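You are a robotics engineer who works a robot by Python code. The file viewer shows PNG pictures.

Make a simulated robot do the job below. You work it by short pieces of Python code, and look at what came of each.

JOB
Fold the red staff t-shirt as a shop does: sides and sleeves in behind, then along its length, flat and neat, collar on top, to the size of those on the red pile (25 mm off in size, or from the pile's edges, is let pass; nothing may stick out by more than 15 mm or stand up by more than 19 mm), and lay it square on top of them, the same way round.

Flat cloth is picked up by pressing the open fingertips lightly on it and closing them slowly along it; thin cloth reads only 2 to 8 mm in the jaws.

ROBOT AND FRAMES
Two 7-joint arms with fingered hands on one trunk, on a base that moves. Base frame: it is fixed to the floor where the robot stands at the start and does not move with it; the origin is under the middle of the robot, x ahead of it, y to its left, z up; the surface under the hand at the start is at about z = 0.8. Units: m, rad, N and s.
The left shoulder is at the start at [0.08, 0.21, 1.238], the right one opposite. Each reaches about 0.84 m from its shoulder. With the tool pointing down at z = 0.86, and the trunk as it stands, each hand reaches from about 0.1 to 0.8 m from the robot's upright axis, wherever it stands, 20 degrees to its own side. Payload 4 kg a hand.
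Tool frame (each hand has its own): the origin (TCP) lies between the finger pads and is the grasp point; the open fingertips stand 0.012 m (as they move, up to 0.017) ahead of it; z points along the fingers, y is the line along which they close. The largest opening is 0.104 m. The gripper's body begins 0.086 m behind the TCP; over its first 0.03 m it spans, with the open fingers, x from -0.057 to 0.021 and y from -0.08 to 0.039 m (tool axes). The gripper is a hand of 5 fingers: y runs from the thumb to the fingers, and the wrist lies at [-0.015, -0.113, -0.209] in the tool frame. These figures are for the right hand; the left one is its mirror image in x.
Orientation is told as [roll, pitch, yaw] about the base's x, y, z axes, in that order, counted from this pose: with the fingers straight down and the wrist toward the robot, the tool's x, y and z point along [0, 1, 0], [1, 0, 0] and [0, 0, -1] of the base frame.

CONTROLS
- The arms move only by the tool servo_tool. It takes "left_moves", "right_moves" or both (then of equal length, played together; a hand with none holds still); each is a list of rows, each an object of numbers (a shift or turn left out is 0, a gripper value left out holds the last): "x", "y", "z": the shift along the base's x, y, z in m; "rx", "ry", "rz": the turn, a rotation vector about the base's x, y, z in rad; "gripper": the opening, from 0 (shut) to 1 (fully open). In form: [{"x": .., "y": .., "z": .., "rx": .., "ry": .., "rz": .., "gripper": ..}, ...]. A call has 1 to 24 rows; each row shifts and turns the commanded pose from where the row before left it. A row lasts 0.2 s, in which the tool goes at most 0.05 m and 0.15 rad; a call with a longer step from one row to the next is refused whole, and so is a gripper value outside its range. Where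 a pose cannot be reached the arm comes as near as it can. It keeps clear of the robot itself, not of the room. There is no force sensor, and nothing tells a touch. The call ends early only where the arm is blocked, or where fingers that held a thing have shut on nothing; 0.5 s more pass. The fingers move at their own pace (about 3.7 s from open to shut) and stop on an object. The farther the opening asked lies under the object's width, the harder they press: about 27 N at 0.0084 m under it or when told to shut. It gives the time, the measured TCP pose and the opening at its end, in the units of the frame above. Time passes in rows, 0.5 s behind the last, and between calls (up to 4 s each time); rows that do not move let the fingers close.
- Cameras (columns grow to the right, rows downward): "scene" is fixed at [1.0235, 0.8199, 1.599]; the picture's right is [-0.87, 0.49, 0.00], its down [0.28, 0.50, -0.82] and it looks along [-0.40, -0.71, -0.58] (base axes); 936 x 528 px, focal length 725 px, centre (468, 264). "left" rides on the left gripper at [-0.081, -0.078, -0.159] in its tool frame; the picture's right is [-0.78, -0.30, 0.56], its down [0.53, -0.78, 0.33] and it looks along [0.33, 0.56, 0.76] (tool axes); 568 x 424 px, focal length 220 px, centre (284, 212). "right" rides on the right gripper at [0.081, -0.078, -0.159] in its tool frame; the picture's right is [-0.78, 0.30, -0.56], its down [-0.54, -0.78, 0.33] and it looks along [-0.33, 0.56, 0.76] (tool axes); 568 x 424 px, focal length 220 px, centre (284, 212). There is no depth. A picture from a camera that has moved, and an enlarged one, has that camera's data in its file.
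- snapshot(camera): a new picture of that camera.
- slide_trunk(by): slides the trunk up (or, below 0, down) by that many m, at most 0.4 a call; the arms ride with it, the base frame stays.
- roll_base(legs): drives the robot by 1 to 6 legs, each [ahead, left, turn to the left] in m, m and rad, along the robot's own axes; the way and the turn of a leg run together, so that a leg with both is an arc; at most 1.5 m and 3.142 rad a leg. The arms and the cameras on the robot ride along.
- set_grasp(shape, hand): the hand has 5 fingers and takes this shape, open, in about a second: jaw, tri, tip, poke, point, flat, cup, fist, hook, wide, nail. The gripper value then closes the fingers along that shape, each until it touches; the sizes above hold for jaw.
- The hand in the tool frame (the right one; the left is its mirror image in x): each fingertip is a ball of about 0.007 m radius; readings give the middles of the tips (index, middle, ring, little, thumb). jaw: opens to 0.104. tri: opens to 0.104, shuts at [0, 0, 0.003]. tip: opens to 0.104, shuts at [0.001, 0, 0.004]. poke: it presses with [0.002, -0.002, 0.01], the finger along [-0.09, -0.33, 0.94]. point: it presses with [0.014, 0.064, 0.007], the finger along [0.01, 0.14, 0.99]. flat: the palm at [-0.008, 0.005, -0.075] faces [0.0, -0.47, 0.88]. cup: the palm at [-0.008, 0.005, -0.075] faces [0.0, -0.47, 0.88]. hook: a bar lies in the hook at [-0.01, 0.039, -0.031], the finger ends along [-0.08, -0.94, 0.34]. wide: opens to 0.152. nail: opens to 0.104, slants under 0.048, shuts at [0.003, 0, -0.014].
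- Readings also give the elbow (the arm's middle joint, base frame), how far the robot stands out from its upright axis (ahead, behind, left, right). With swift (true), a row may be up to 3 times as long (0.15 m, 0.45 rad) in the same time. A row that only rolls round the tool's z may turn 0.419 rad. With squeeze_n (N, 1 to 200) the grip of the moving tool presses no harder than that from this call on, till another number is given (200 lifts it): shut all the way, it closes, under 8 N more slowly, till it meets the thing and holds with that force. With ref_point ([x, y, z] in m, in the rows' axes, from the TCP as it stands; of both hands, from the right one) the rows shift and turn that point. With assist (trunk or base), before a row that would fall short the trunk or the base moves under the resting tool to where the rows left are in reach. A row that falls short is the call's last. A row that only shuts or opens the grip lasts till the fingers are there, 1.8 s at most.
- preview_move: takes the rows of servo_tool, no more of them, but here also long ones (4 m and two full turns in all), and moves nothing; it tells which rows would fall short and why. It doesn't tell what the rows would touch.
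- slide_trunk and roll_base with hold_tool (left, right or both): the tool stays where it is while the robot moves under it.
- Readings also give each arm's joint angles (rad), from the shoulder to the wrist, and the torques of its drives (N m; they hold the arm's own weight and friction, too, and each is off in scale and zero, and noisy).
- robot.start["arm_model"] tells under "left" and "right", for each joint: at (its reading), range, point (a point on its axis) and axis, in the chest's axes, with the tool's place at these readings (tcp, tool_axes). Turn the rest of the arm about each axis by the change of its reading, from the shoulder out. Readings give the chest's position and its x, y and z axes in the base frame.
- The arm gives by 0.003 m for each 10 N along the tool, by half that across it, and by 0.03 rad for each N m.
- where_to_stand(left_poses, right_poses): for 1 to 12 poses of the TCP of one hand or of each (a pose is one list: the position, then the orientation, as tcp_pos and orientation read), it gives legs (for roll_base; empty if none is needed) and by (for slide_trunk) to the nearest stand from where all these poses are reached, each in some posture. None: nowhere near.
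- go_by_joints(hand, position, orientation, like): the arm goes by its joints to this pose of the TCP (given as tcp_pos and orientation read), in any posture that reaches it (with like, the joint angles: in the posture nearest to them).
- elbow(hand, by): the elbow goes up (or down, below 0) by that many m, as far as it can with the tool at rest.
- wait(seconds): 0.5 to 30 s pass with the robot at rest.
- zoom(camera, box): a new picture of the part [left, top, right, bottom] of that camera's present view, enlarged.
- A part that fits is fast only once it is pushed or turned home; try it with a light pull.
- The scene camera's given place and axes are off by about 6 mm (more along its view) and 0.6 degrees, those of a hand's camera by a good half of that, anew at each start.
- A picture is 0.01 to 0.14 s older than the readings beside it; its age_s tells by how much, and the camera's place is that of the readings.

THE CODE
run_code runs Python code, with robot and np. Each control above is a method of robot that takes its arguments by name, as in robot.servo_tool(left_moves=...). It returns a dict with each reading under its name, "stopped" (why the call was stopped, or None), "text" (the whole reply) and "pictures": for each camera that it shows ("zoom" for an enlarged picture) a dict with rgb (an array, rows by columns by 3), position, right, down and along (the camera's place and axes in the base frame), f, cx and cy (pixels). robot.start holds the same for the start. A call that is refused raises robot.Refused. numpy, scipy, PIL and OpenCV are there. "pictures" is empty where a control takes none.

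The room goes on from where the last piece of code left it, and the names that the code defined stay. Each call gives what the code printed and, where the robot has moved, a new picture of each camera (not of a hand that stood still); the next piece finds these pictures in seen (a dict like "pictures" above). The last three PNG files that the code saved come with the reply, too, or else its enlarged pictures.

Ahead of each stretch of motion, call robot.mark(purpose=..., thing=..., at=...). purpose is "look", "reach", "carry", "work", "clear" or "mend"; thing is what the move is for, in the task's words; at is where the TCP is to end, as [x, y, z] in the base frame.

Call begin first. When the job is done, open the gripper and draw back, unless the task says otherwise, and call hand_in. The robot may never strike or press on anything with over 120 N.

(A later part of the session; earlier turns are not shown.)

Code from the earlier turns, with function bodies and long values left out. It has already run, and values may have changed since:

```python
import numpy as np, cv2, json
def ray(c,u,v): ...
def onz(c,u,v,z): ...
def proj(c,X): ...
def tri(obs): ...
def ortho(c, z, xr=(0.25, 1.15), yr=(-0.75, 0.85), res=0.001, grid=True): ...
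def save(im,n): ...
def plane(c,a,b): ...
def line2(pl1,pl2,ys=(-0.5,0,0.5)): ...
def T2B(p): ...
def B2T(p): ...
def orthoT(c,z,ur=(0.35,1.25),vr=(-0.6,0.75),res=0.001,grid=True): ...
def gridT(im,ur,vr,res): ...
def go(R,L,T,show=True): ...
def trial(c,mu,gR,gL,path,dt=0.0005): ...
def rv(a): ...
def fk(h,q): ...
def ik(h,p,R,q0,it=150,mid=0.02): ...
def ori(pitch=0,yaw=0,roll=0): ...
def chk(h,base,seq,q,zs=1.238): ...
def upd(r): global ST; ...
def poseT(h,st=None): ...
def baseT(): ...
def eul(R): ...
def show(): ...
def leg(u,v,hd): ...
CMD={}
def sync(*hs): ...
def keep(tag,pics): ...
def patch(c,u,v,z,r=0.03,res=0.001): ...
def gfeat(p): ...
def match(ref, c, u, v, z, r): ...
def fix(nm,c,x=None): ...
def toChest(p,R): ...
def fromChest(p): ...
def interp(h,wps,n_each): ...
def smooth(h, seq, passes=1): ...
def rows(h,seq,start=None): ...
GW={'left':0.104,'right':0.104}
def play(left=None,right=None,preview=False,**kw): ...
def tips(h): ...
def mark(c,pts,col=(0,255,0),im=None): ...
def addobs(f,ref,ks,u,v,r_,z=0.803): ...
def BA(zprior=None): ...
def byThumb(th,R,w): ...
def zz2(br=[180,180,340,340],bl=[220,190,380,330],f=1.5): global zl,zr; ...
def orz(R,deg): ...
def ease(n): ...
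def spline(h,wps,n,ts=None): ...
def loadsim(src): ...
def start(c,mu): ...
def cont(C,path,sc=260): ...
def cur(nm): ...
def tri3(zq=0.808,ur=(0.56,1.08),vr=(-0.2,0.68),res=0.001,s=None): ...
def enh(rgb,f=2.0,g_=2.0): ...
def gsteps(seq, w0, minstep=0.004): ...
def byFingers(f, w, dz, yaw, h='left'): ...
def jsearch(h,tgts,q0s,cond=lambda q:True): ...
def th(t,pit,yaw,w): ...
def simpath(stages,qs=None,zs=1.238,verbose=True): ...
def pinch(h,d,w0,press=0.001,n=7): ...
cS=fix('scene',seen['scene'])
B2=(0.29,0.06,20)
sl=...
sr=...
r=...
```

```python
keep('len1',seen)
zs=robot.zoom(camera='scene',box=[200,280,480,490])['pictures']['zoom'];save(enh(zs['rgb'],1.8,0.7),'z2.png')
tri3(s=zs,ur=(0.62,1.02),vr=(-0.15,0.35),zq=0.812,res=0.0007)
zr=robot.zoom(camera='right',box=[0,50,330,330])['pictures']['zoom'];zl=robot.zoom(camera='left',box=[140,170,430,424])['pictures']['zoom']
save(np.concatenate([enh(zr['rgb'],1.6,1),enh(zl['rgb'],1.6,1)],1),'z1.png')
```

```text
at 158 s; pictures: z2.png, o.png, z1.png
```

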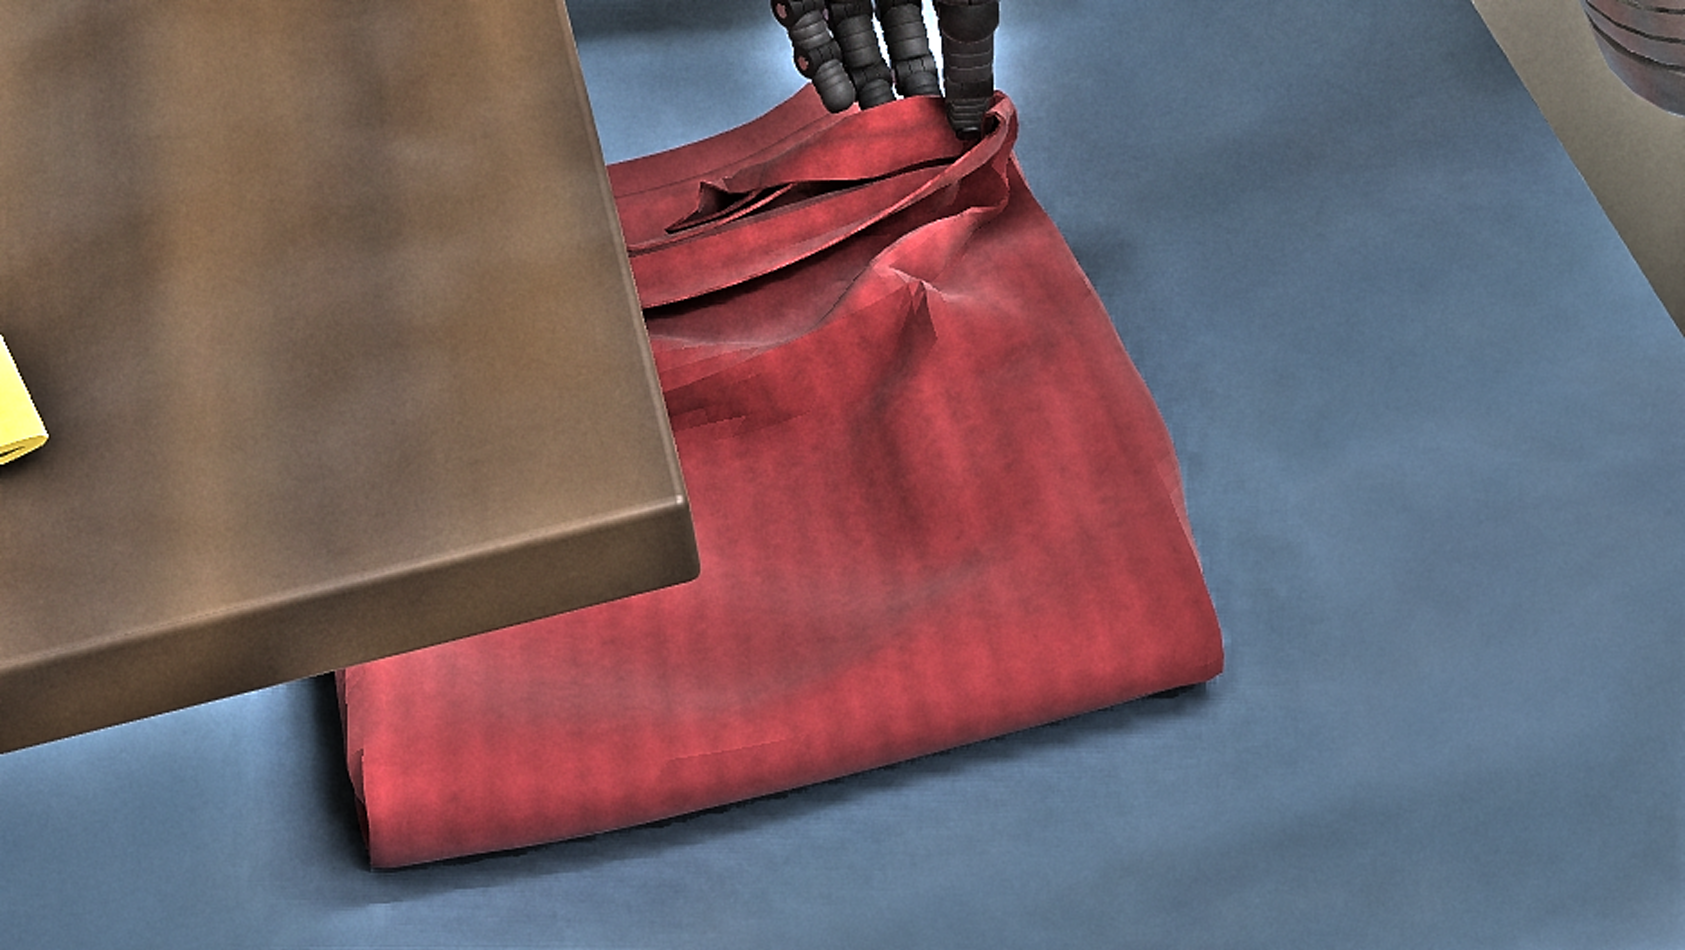

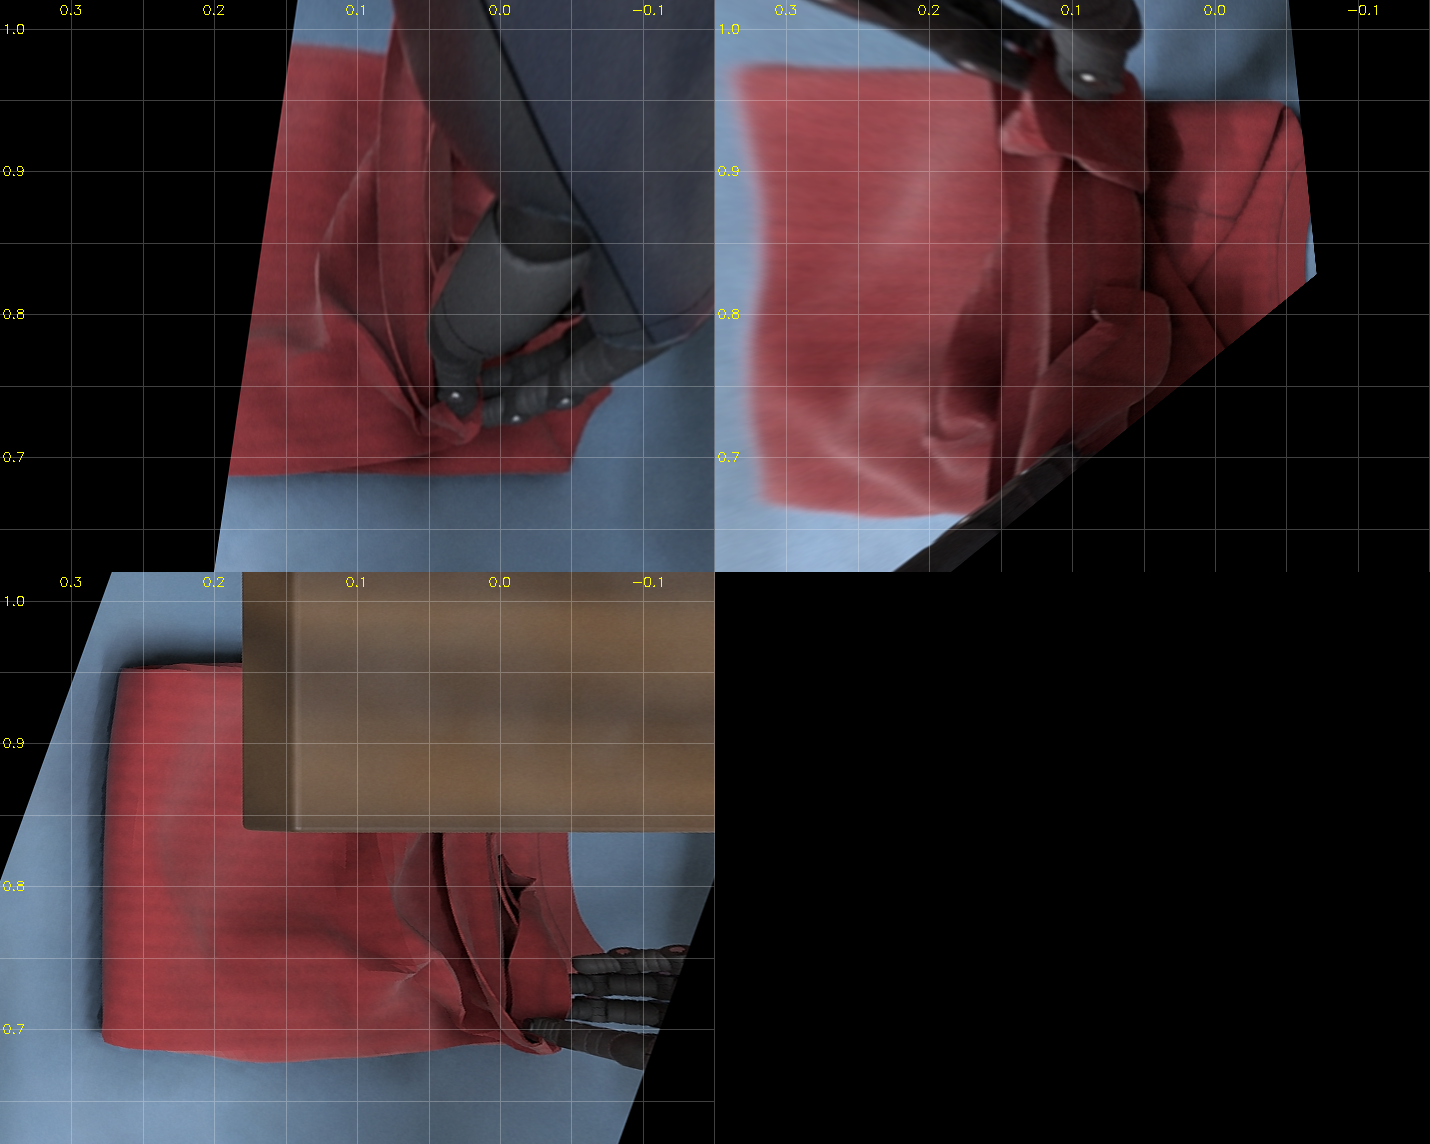

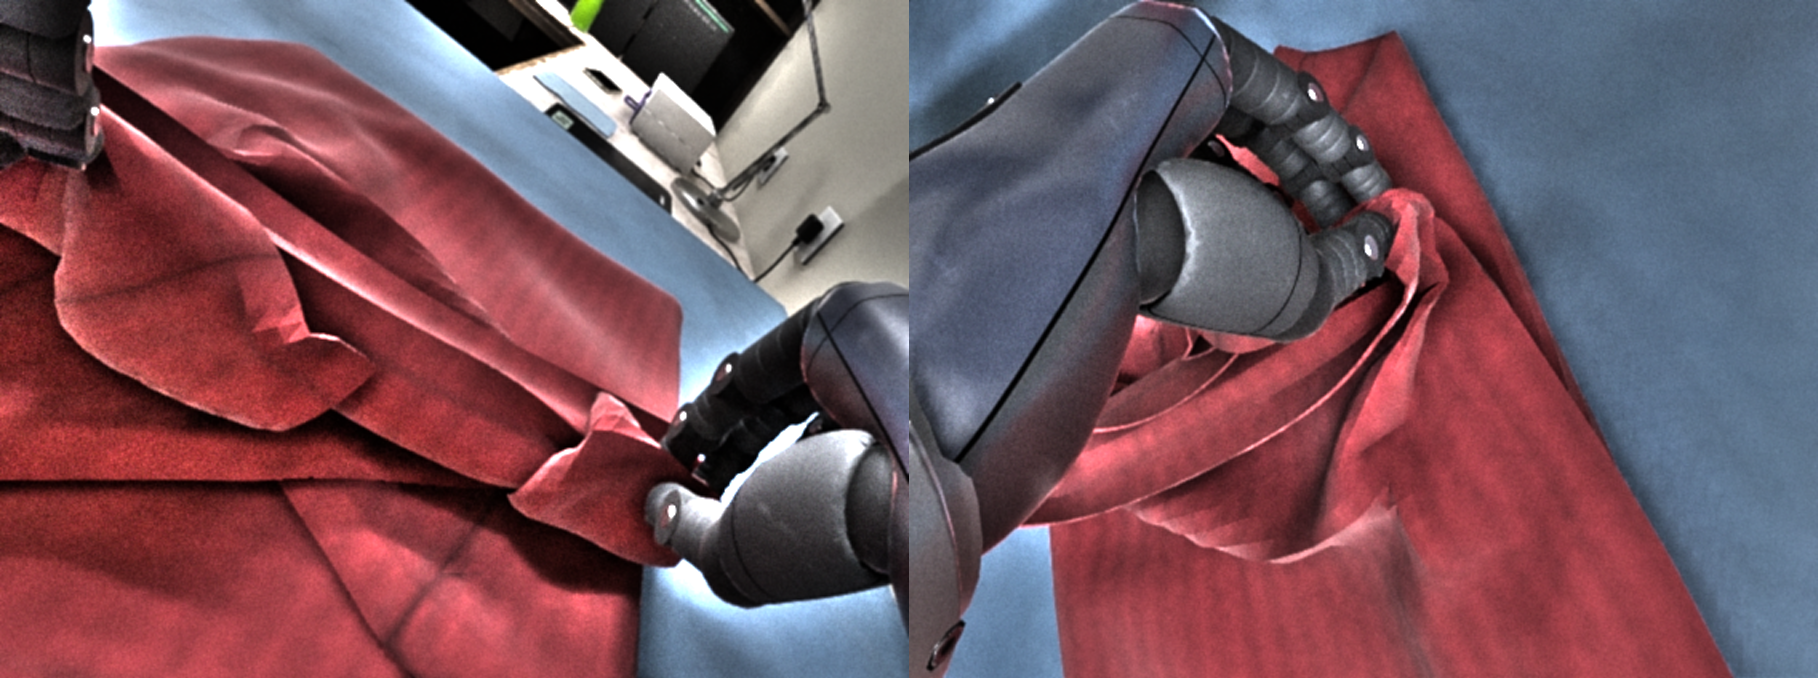

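```python
show()
print(tips('left').round(3));print(tips('right').round(3))
S=cur('scene')
z=robot.zoom(camera='scene',box=[330,150,650,400])['pictures']['zoom']
save(z['rgb'],'a.png')
tri3(0.82,(0.6,1.05),(-0.15,0.35),0.001,S)
save(np.concatenate([enh(cur('left')['rgb'],1.5,1.3),enh(cur('right')['rgb'],1.5,1.3)],1),'b.png')
```

```text
t 151.6 base [ 0.284  0.063 20.214] chest z 1.2371
left [0.7129 0.0347 0.8679] z-axis [-0.006  0.208 -0.978] y-axis [ 0.029 -0.978 -0.208] w 0.0064 elb [0.56 0.36 1.14] q [-0.187, 1.223, -1.557, 1.091, 1.524, -1.07, -0.681]
right [0.9243 0.034  0.8677] z-axis [ 0.023  0.438 -0.899] y-axis [0.05  0.897 0.439] w 0.0045 elb [ 0.63 -0.11  1.01] q [0.4, 0.775, 0.159, 0.733, 0.983, -1.628, -1.679]
[[0.708 0.025 0.861]
 [0.724 0.026 0.862]
 [0.741 0.03  0.866]
 [0.756 0.027 0.878]
 [0.711 0.04  0.868]]
[[0.92  0.046 0.868]
 [0.937 0.044 0.869]
 [0.953 0.036 0.869]
 [0.966 0.033 0.881]
 [0.923 0.03  0.864]]
at 158 s; pictures: a.png, o.png, b.png
```

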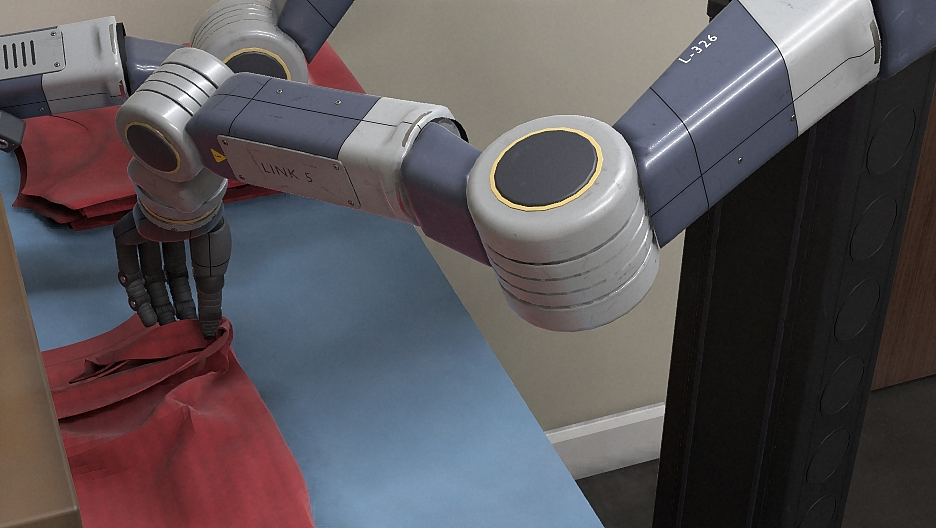

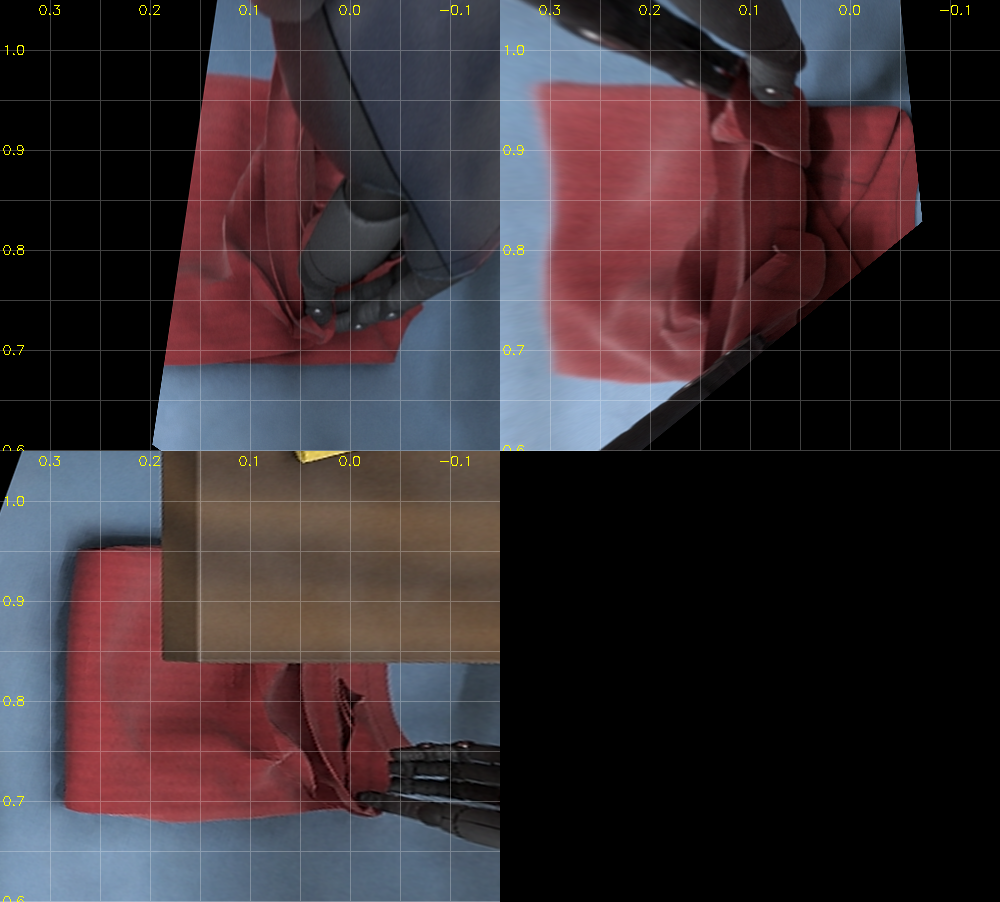

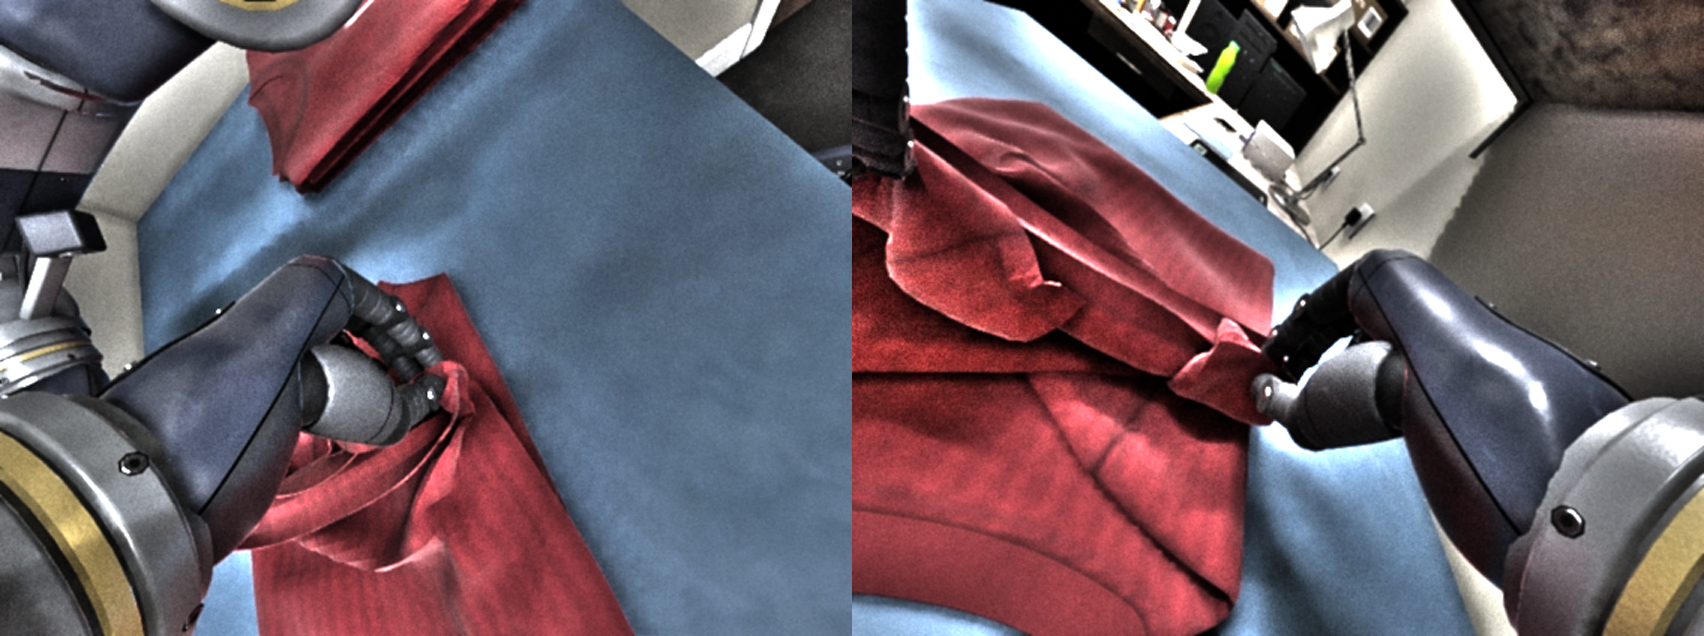

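```python
zr=robot.zoom(camera='right',box=[0,50,320,330])['pictures']['zoom']
zl=robot.zoom(camera='left',box=[140,200,380,420])['pictures']['zoom']
zs=robot.zoom(camera='scene',box=[335,280,455,400])['pictures']['zoom']
save(enh(zr['rgb'],2,1.3),'a.png');save(enh(zl['rgb'],2,1.3),'b.png');save(enh(zs['rgb'],1.6,1.3),'c.png');print(zr['rgb'].shape,zl['rgb'].shape,zs['rgb'].shape)
```

```text
(424, 568, 3) (424, 568, 3) (528, 936, 3)
at 158 s; pictures: a.png, b.png, c.png
```

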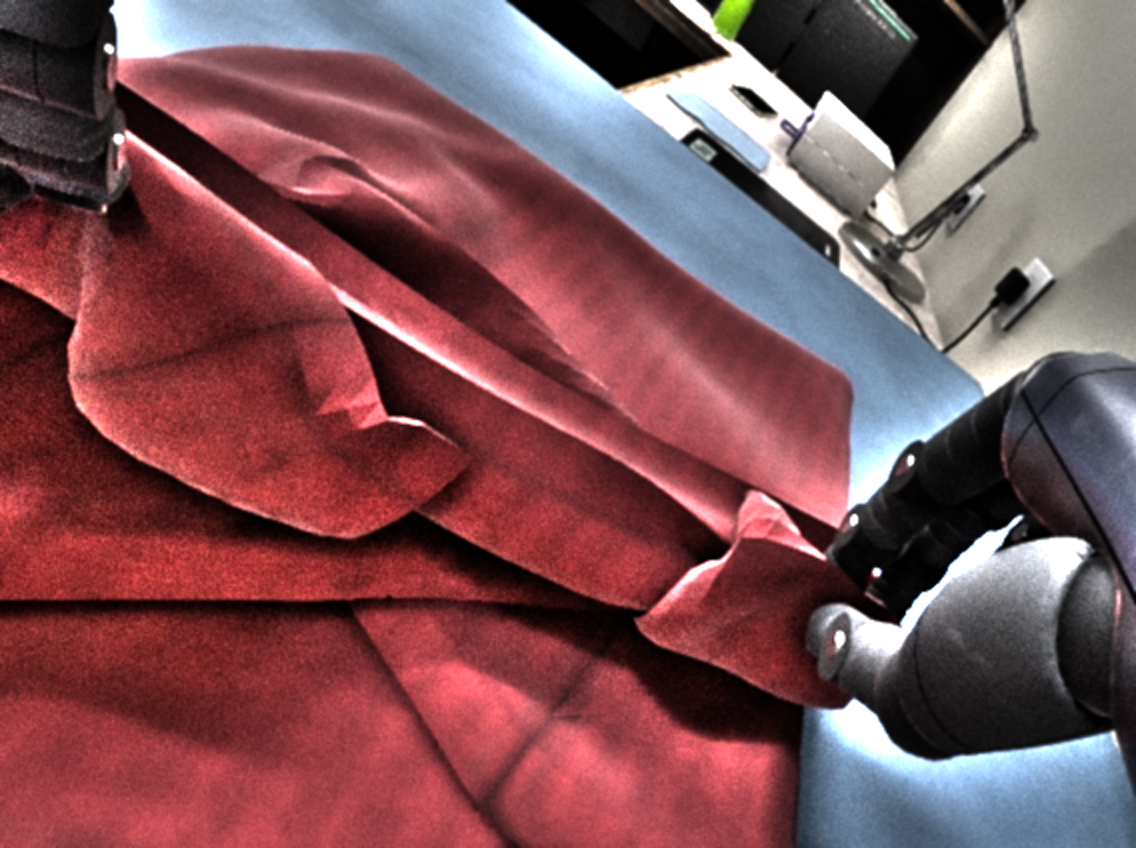

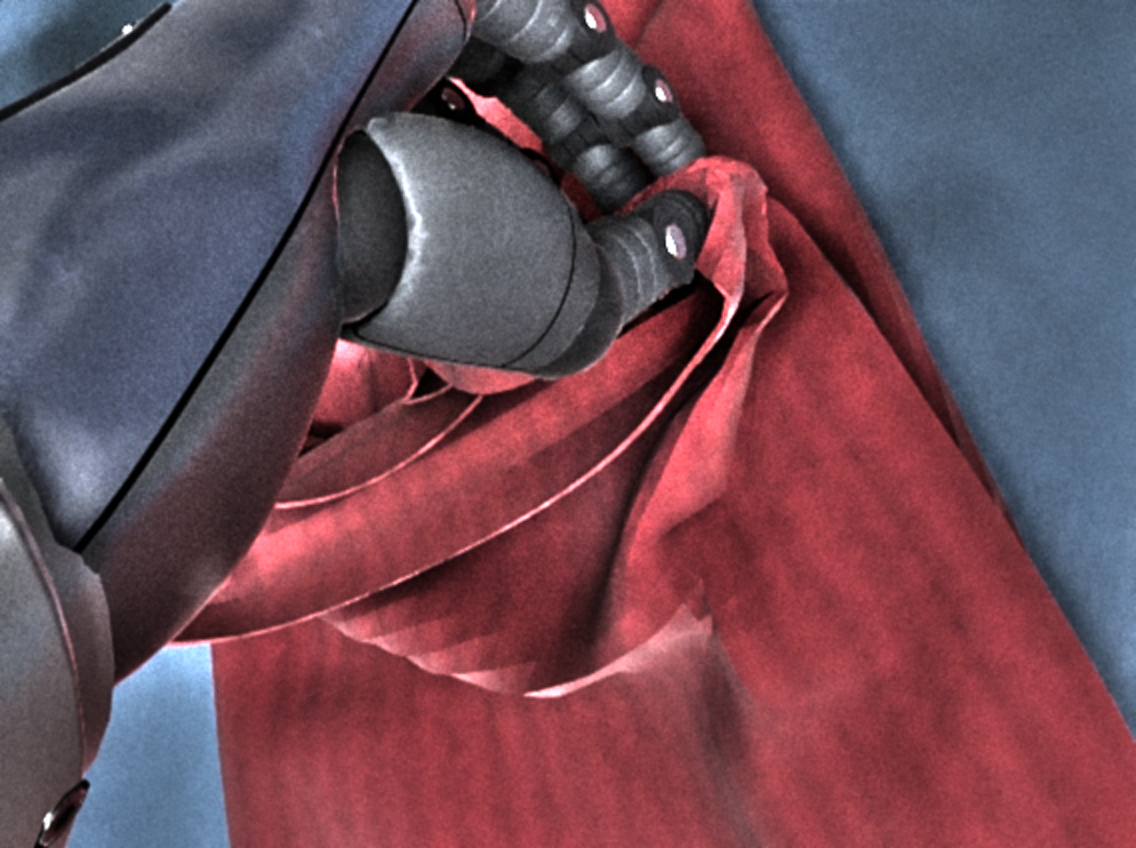

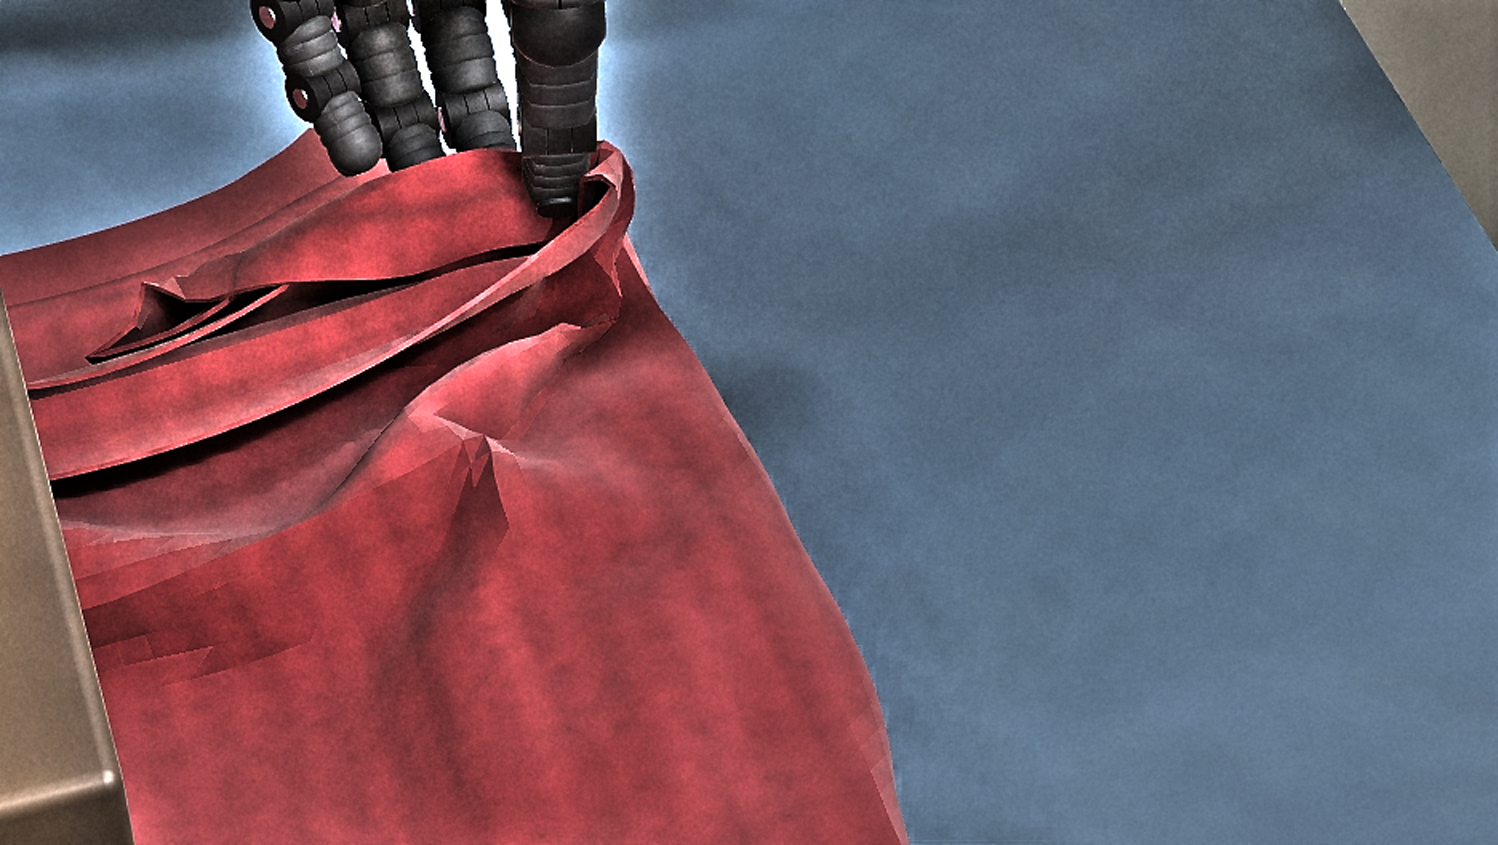

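```python
for h in ('left','right'):
    print(h,[ (j['range']) for j in robot.start['arm_model'][h]['joints']] if 'joints' in robot.start['arm_model'][h] else robot.start['arm_model'][h].keys())
print(CMD,GW)
L=interp('left',[((0.713,0.026,0.860),ori(-12,-88),None),((0.713,0.018,0.850),ori(-12,-88),None)],[2,2])
Rr=interp('right',[((0.924,0.025,0.860),ori(26,87),None),((0.924,0.017,0.850),ori(26,87),None)],[2,2])
L+= [((np.array([0.713,v,z])),ori(p,-88),w) for v,z,p,w in [(0.013,0.849,-10,0.016),(0.008,0.848,-8,0.024),(0.0,0.847,-6,0.032),(-0.012,0.846,-4,0.036),(-0.026,0.845,-3,0.036),(-0.040,0.845,-3,0.036),(-0.054,0.847,-2,0.036),(-0.064,0.856,0,0.036),(-0.068,0.875,0,0.036),(-0.062,0.90,0,0.036)]]
Rr+=[((np.array([0.924,v,z])),ori(p,87),w) for v,z,p,w in [(0.012,0.849,24,0.016),(0.007,0.848,21,0.024),(-0.001,0.847,18,0.032),(-0.013,0.845,15,0.036),(-0.027,0.844,14,0.036),(-0.041,0.843,14,0.036),(-0.055,0.845,14,0.036),(-0.065,0.855,14,0.036),(-0.069,0.875,14,0.036),(-0.063,0.90,14,0.036)]]
play(L,Rr,preview=True)
b=baseT()
q=simpath([(b,(L[9][0],L[9][1]),(Rr[9][0],Rr[9][1])),(b,(L[-1][0],L[-1][1]),(Rr[-1][0],Rr[-1][1])),
 (b,((0.68,0.08,0.93),ori(5,-30)),((0.924,0.05,0.92),ori(14,87))),
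 ((0.29,0.04,25),((0.69,0.2,0.92),ori(5,30)),((0.924,0.15,0.91),ori(10,87))),
 ((0.29,0.02,30),((0.715,0.255,0.87),ori(0,85)),((0.924,0.25,0.87),ori(0,87))),
 ((0.29,0.02,30),((0.715,0.255,0.815),ori(-8,88)),((0.924,0.25,0.815),ori(-8,88))),
 ])
```

```text
left dict_keys(['at', 'range', 'point', 'axis', 'slides', 'tcp', 'tool_axes'])
right dict_keys(['at', 'range', 'point', 'axis', 'slides', 'tcp', 'tool_axes'])
{'left': (array([0.713, 0.036, 0.868]), array([[ 0.99939083,  0.03413686, -0.00725601],
       [ 0.0348995 , -0.97755174,  0.20778504],
       [ 0.        , -0.20791169, -0.9781476 ]])), 'right': (array([0.924, 0.036, 0.868]), array([[-9.98629535e-01,  4.70392459e-02,  2.29425732e-02],
       [ 5.23359562e-02,  8.97562280e-01,  4.37770374e-01],
       [ 1.73472348e-18,  4.38371147e-01, -8.98794046e-01]]))} {'left': np.float64(0.0), 'right': np.float64(0.0)}
every row is in reach
left fingertips at the last pose, as now bent (base frame): [[0.685, -0.191, 0.896], [0.702, -0.192, 0.896], [0.719, -0.19, 0.899], [0.734, -0.193, 0.912], [0.693, -0.175, 0.899]]
right fingertips at the last pose, as now bent (base frame): [[0.898, -0.203, 0.897], [0.915, -0.208, 0.898], [0.929, -0.218, 0.901], [0.942, -0.222, 0.913], [0.899, -0.22, 0.897]]
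l [ 0.71 -0.04  0.84] e 0.000 [-0.43  0.94 -1.    0.89  1.18 -1.12 -0.85] elb [0.52 0.29 1.05] wr [0.72 0.06 1.06] d 0.524
r [ 0.92 -0.04  0.84] e 0.000 [ 0.67  0.85 -0.36  0.67  1.16 -1.55 -1.66] elb [ 0.63 -0.18  1.03] wr [ 0.93 -0.2   1.02] d 0.554
   arms apart 0.209
l [ 0.71 -0.06  0.9 ] e 0.000 [-0.47  0.98 -0.88  0.96  1.14 -1.21 -0.79] elb [0.53 0.27 1.06] wr [0.72 0.05 1.11] d 0.514
r [ 0.92 -0.06  0.9 ] e 0.000 [ 0.82  0.93 -0.61  0.79  1.37 -1.59 -1.53] elb [ 0.63 -0.22  1.04] wr [ 0.93 -0.22  1.08] d 0.538
   arms apart 0.211
l [0.68 0.08 0.93] e 0.000 [ 0.03  0.51 -1.03  1.83  0.29 -1.35  0.28] elb [0.41 0.36 0.97] wr [0.57 0.16 1.13] d 0.334
r [0.92 0.05 0.92] e 0.000 [ 0.68  0.92 -0.73  0.92  1.41 -1.42 -1.3 ] elb [ 0.65 -0.19  1.04] wr [ 0.93 -0.11  1.1 ] d 0.519
   arms apart 0.246
l [0.69 0.2  0.92] e 0.000 [-0.28  0.36 -0.65  1.81 -0.4  -1.68  0.9 ] elb [0.36 0.29 0.95] wr [0.57 0.15 1.12] d 0.339
r [0.92 0.15 0.91] e 0.000 [ 0.54  0.92 -0.77  0.96  1.3  -1.26 -1.08] elb [ 0.68 -0.15  1.04] wr [0.93 0.   1.1 ] d 0.514
   arms apart 0.239
l [0.72 0.26 0.87] e 0.000 [-0.84  0.64  0.15  1.19 -0.76 -1.82  1.48] elb [0.41 0.19 0.99] wr [0.69 0.14 1.08] d 0.474
r [0.92 0.25 0.87] e 0.000 [ 0.24  1.04 -0.73  0.63  1.13 -1.12 -0.96] elb [ 0.71 -0.06  1.07] wr [0.93 0.14 1.08] d 0.558
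   arms apart 0.167
l [0.72 0.26 0.82] e 0.000 [-1.06  0.68  0.7   1.1  -0.92 -1.58  1.43] elb [0.4  0.14 1.  ] wr [0.7  0.17 1.04] d 0.491
r [0.92 0.25 0.82] e 0.000 [ 0.06  1.1  -0.6   0.29  0.99 -1.06 -1.07] elb [ 0.7  -0.02  1.09] wr [0.94 0.17 1.04] d 0.588
   arms apart 0.155
at 158 s; pictures: scene
```

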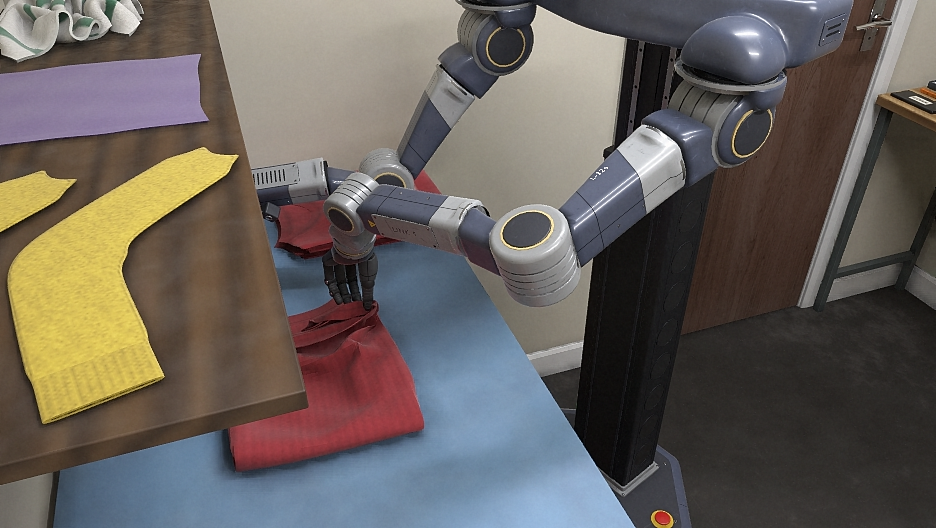

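```python
robot.mark(purpose='work',thing='red staff t-shirt: lay the hem down on the shoulders and smooth it',at=T2B(L[-1][0]).round(3).tolist())
r=play(L,Rr);keep('hem released',r['pictures']);show()
tri3(0.82,(0.6,1.05),(-0.15,0.35),0.001,r['pictures'].get('scene'))
zs=robot.zoom(camera='scene',box=[215,280,455,480])['pictures']['zoom'];save(enh(zs['rgb'],1.5,1.3),'c.png')
```

```text
left err mm [ 0.2 -1.9 -0.5] deg 0.4 w 0.0355
right err mm [-0.1 -2.  -0.8] deg 0.3 w 0.0352
t 160.9 base [ 0.284  0.063 20.214] chest z 1.2383
left [ 0.7132 -0.0639  0.8995] z-axis [-0.     0.007 -1.   ] y-axis [ 0.035 -0.999 -0.007] w 0.0355 elb [0.57 0.31 1.13] q [-0.354, 1.215, -1.442, 0.983, 1.599, -0.951, -0.7]
right [ 0.9239 -0.065   0.8992] z-axis [ 0.013  0.247 -0.969] y-axis [0.052 0.968 0.247] w 0.0352 elb [ 0.64 -0.15  1.02] q [0.557, 0.85, 0.086, 0.829, 0.834, -1.801, -1.627]
at 161 s; pictures: scene, right, left, o.png, c.png
```

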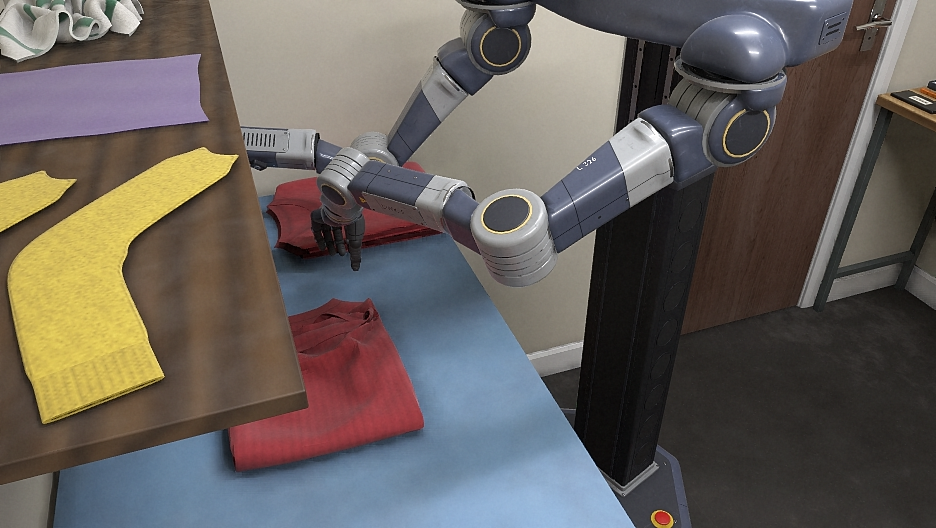

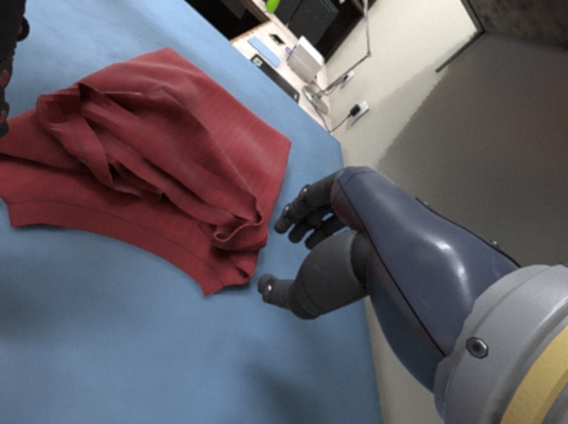

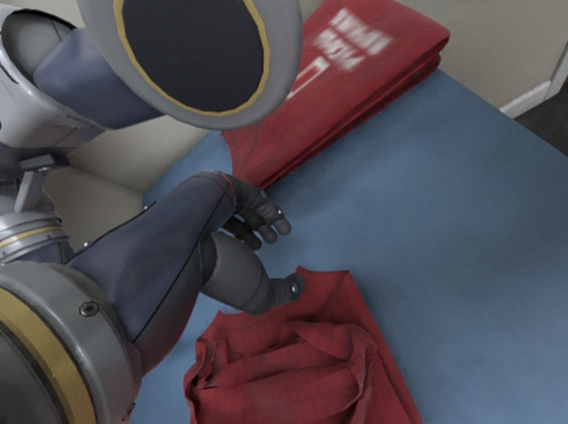

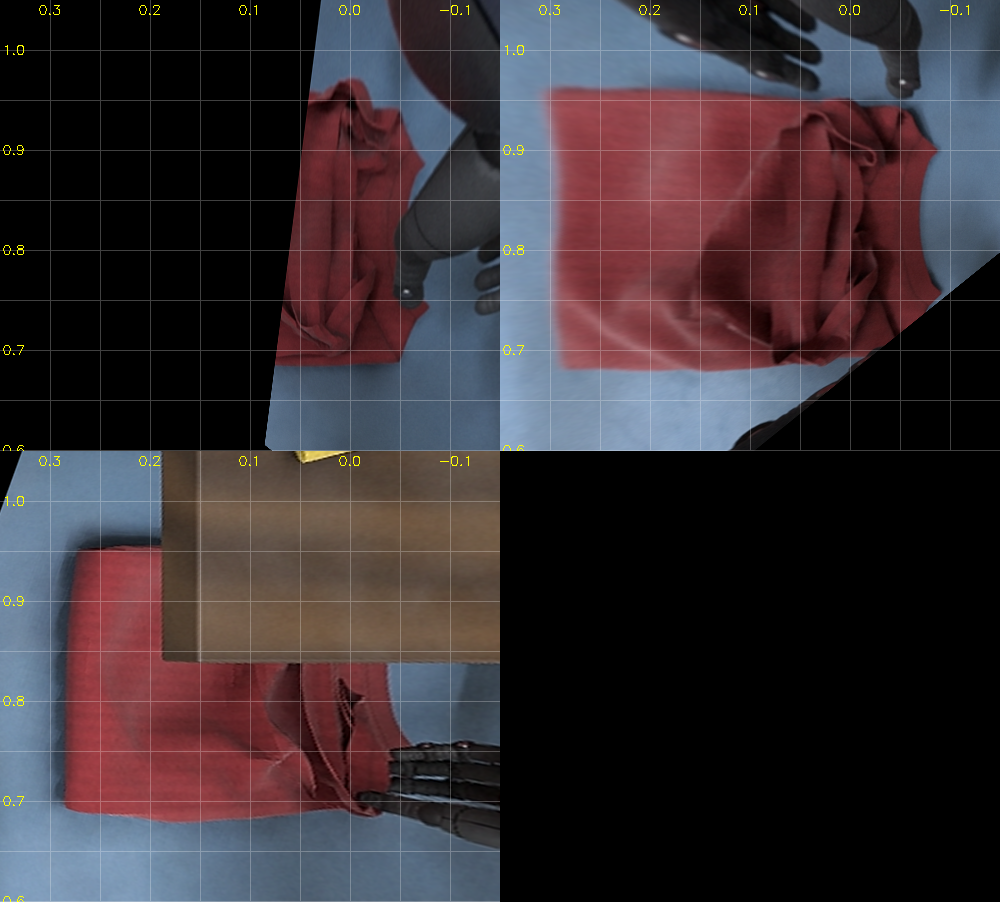

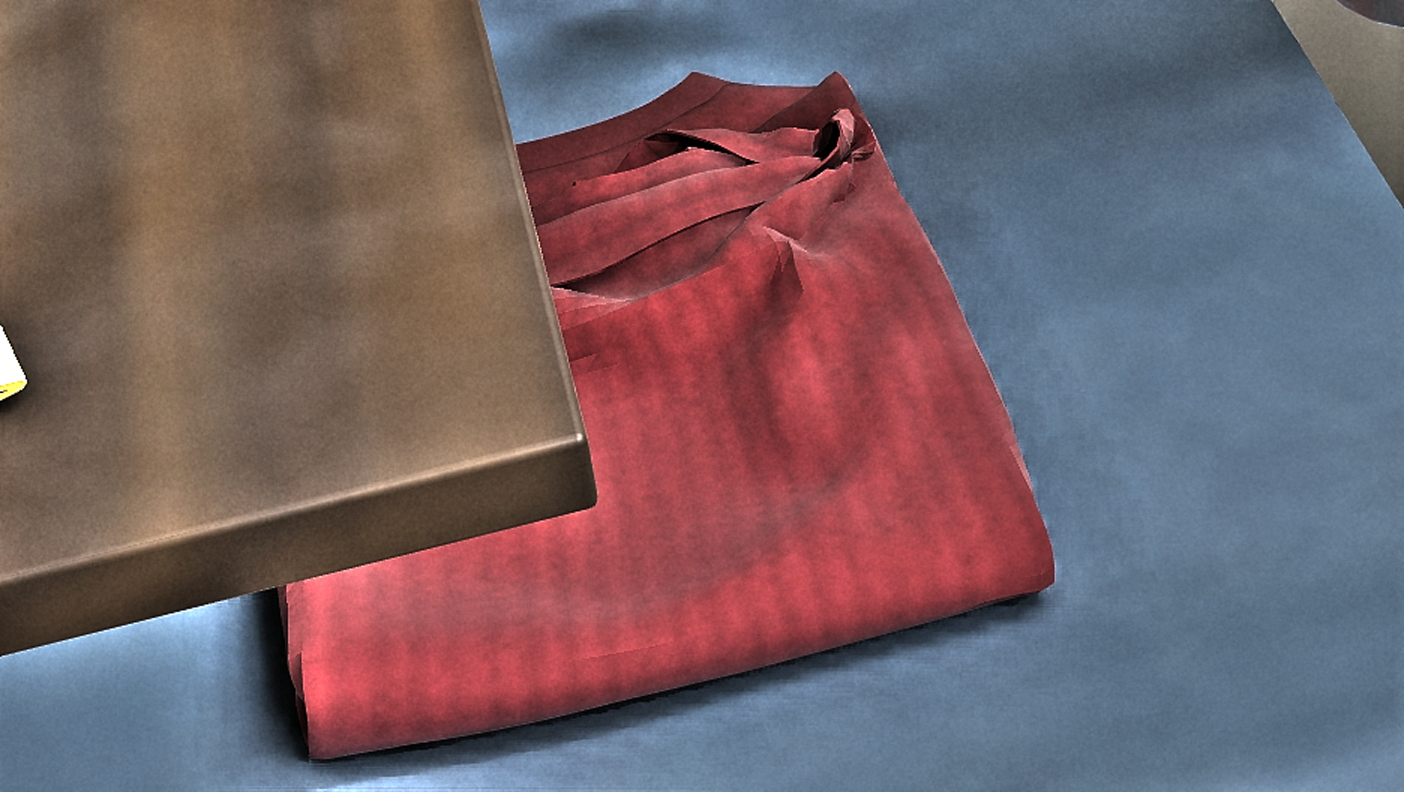

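```python
zr=robot.zoom(camera='right',box=[10,40,310,300])['pictures']['zoom']
zl=robot.zoom(camera='left',box=[170,250,410,424])['pictures']['zoom']
zs=robot.zoom(camera='scene',box=[285,285,405,375])['pictures']['zoom']
save(enh(zr['rgb'],2.3,1.3),'a.png');save(enh(zl['rgb'],2,1.3),'b.png');save(enh(zs['rgb'],1.5,1.3),'c.png')
print([np.round(x,2).tolist() for x in robot.start['arm_model']['left']['range']]);print([np.round(x,2).tolist() for x in robot.start['arm_model']['right']['range']])
```

```text
[[-1.87, 1.87], [-1.15, 2.16], [-2.57, 2.57], [0.03, 2.57], [-2.86, 2.86], [-2.01, 2.01], [-3.0, 3.0]]
[[-1.87, 1.87], [-1.15, 2.16], [-2.57, 2.57], [0.03, 2.57], [-2.86, 2.86], [-2.01, 2.01], [-3.0, 3.0]]
at 161 s; pictures: a.png, b.png, c.png
```

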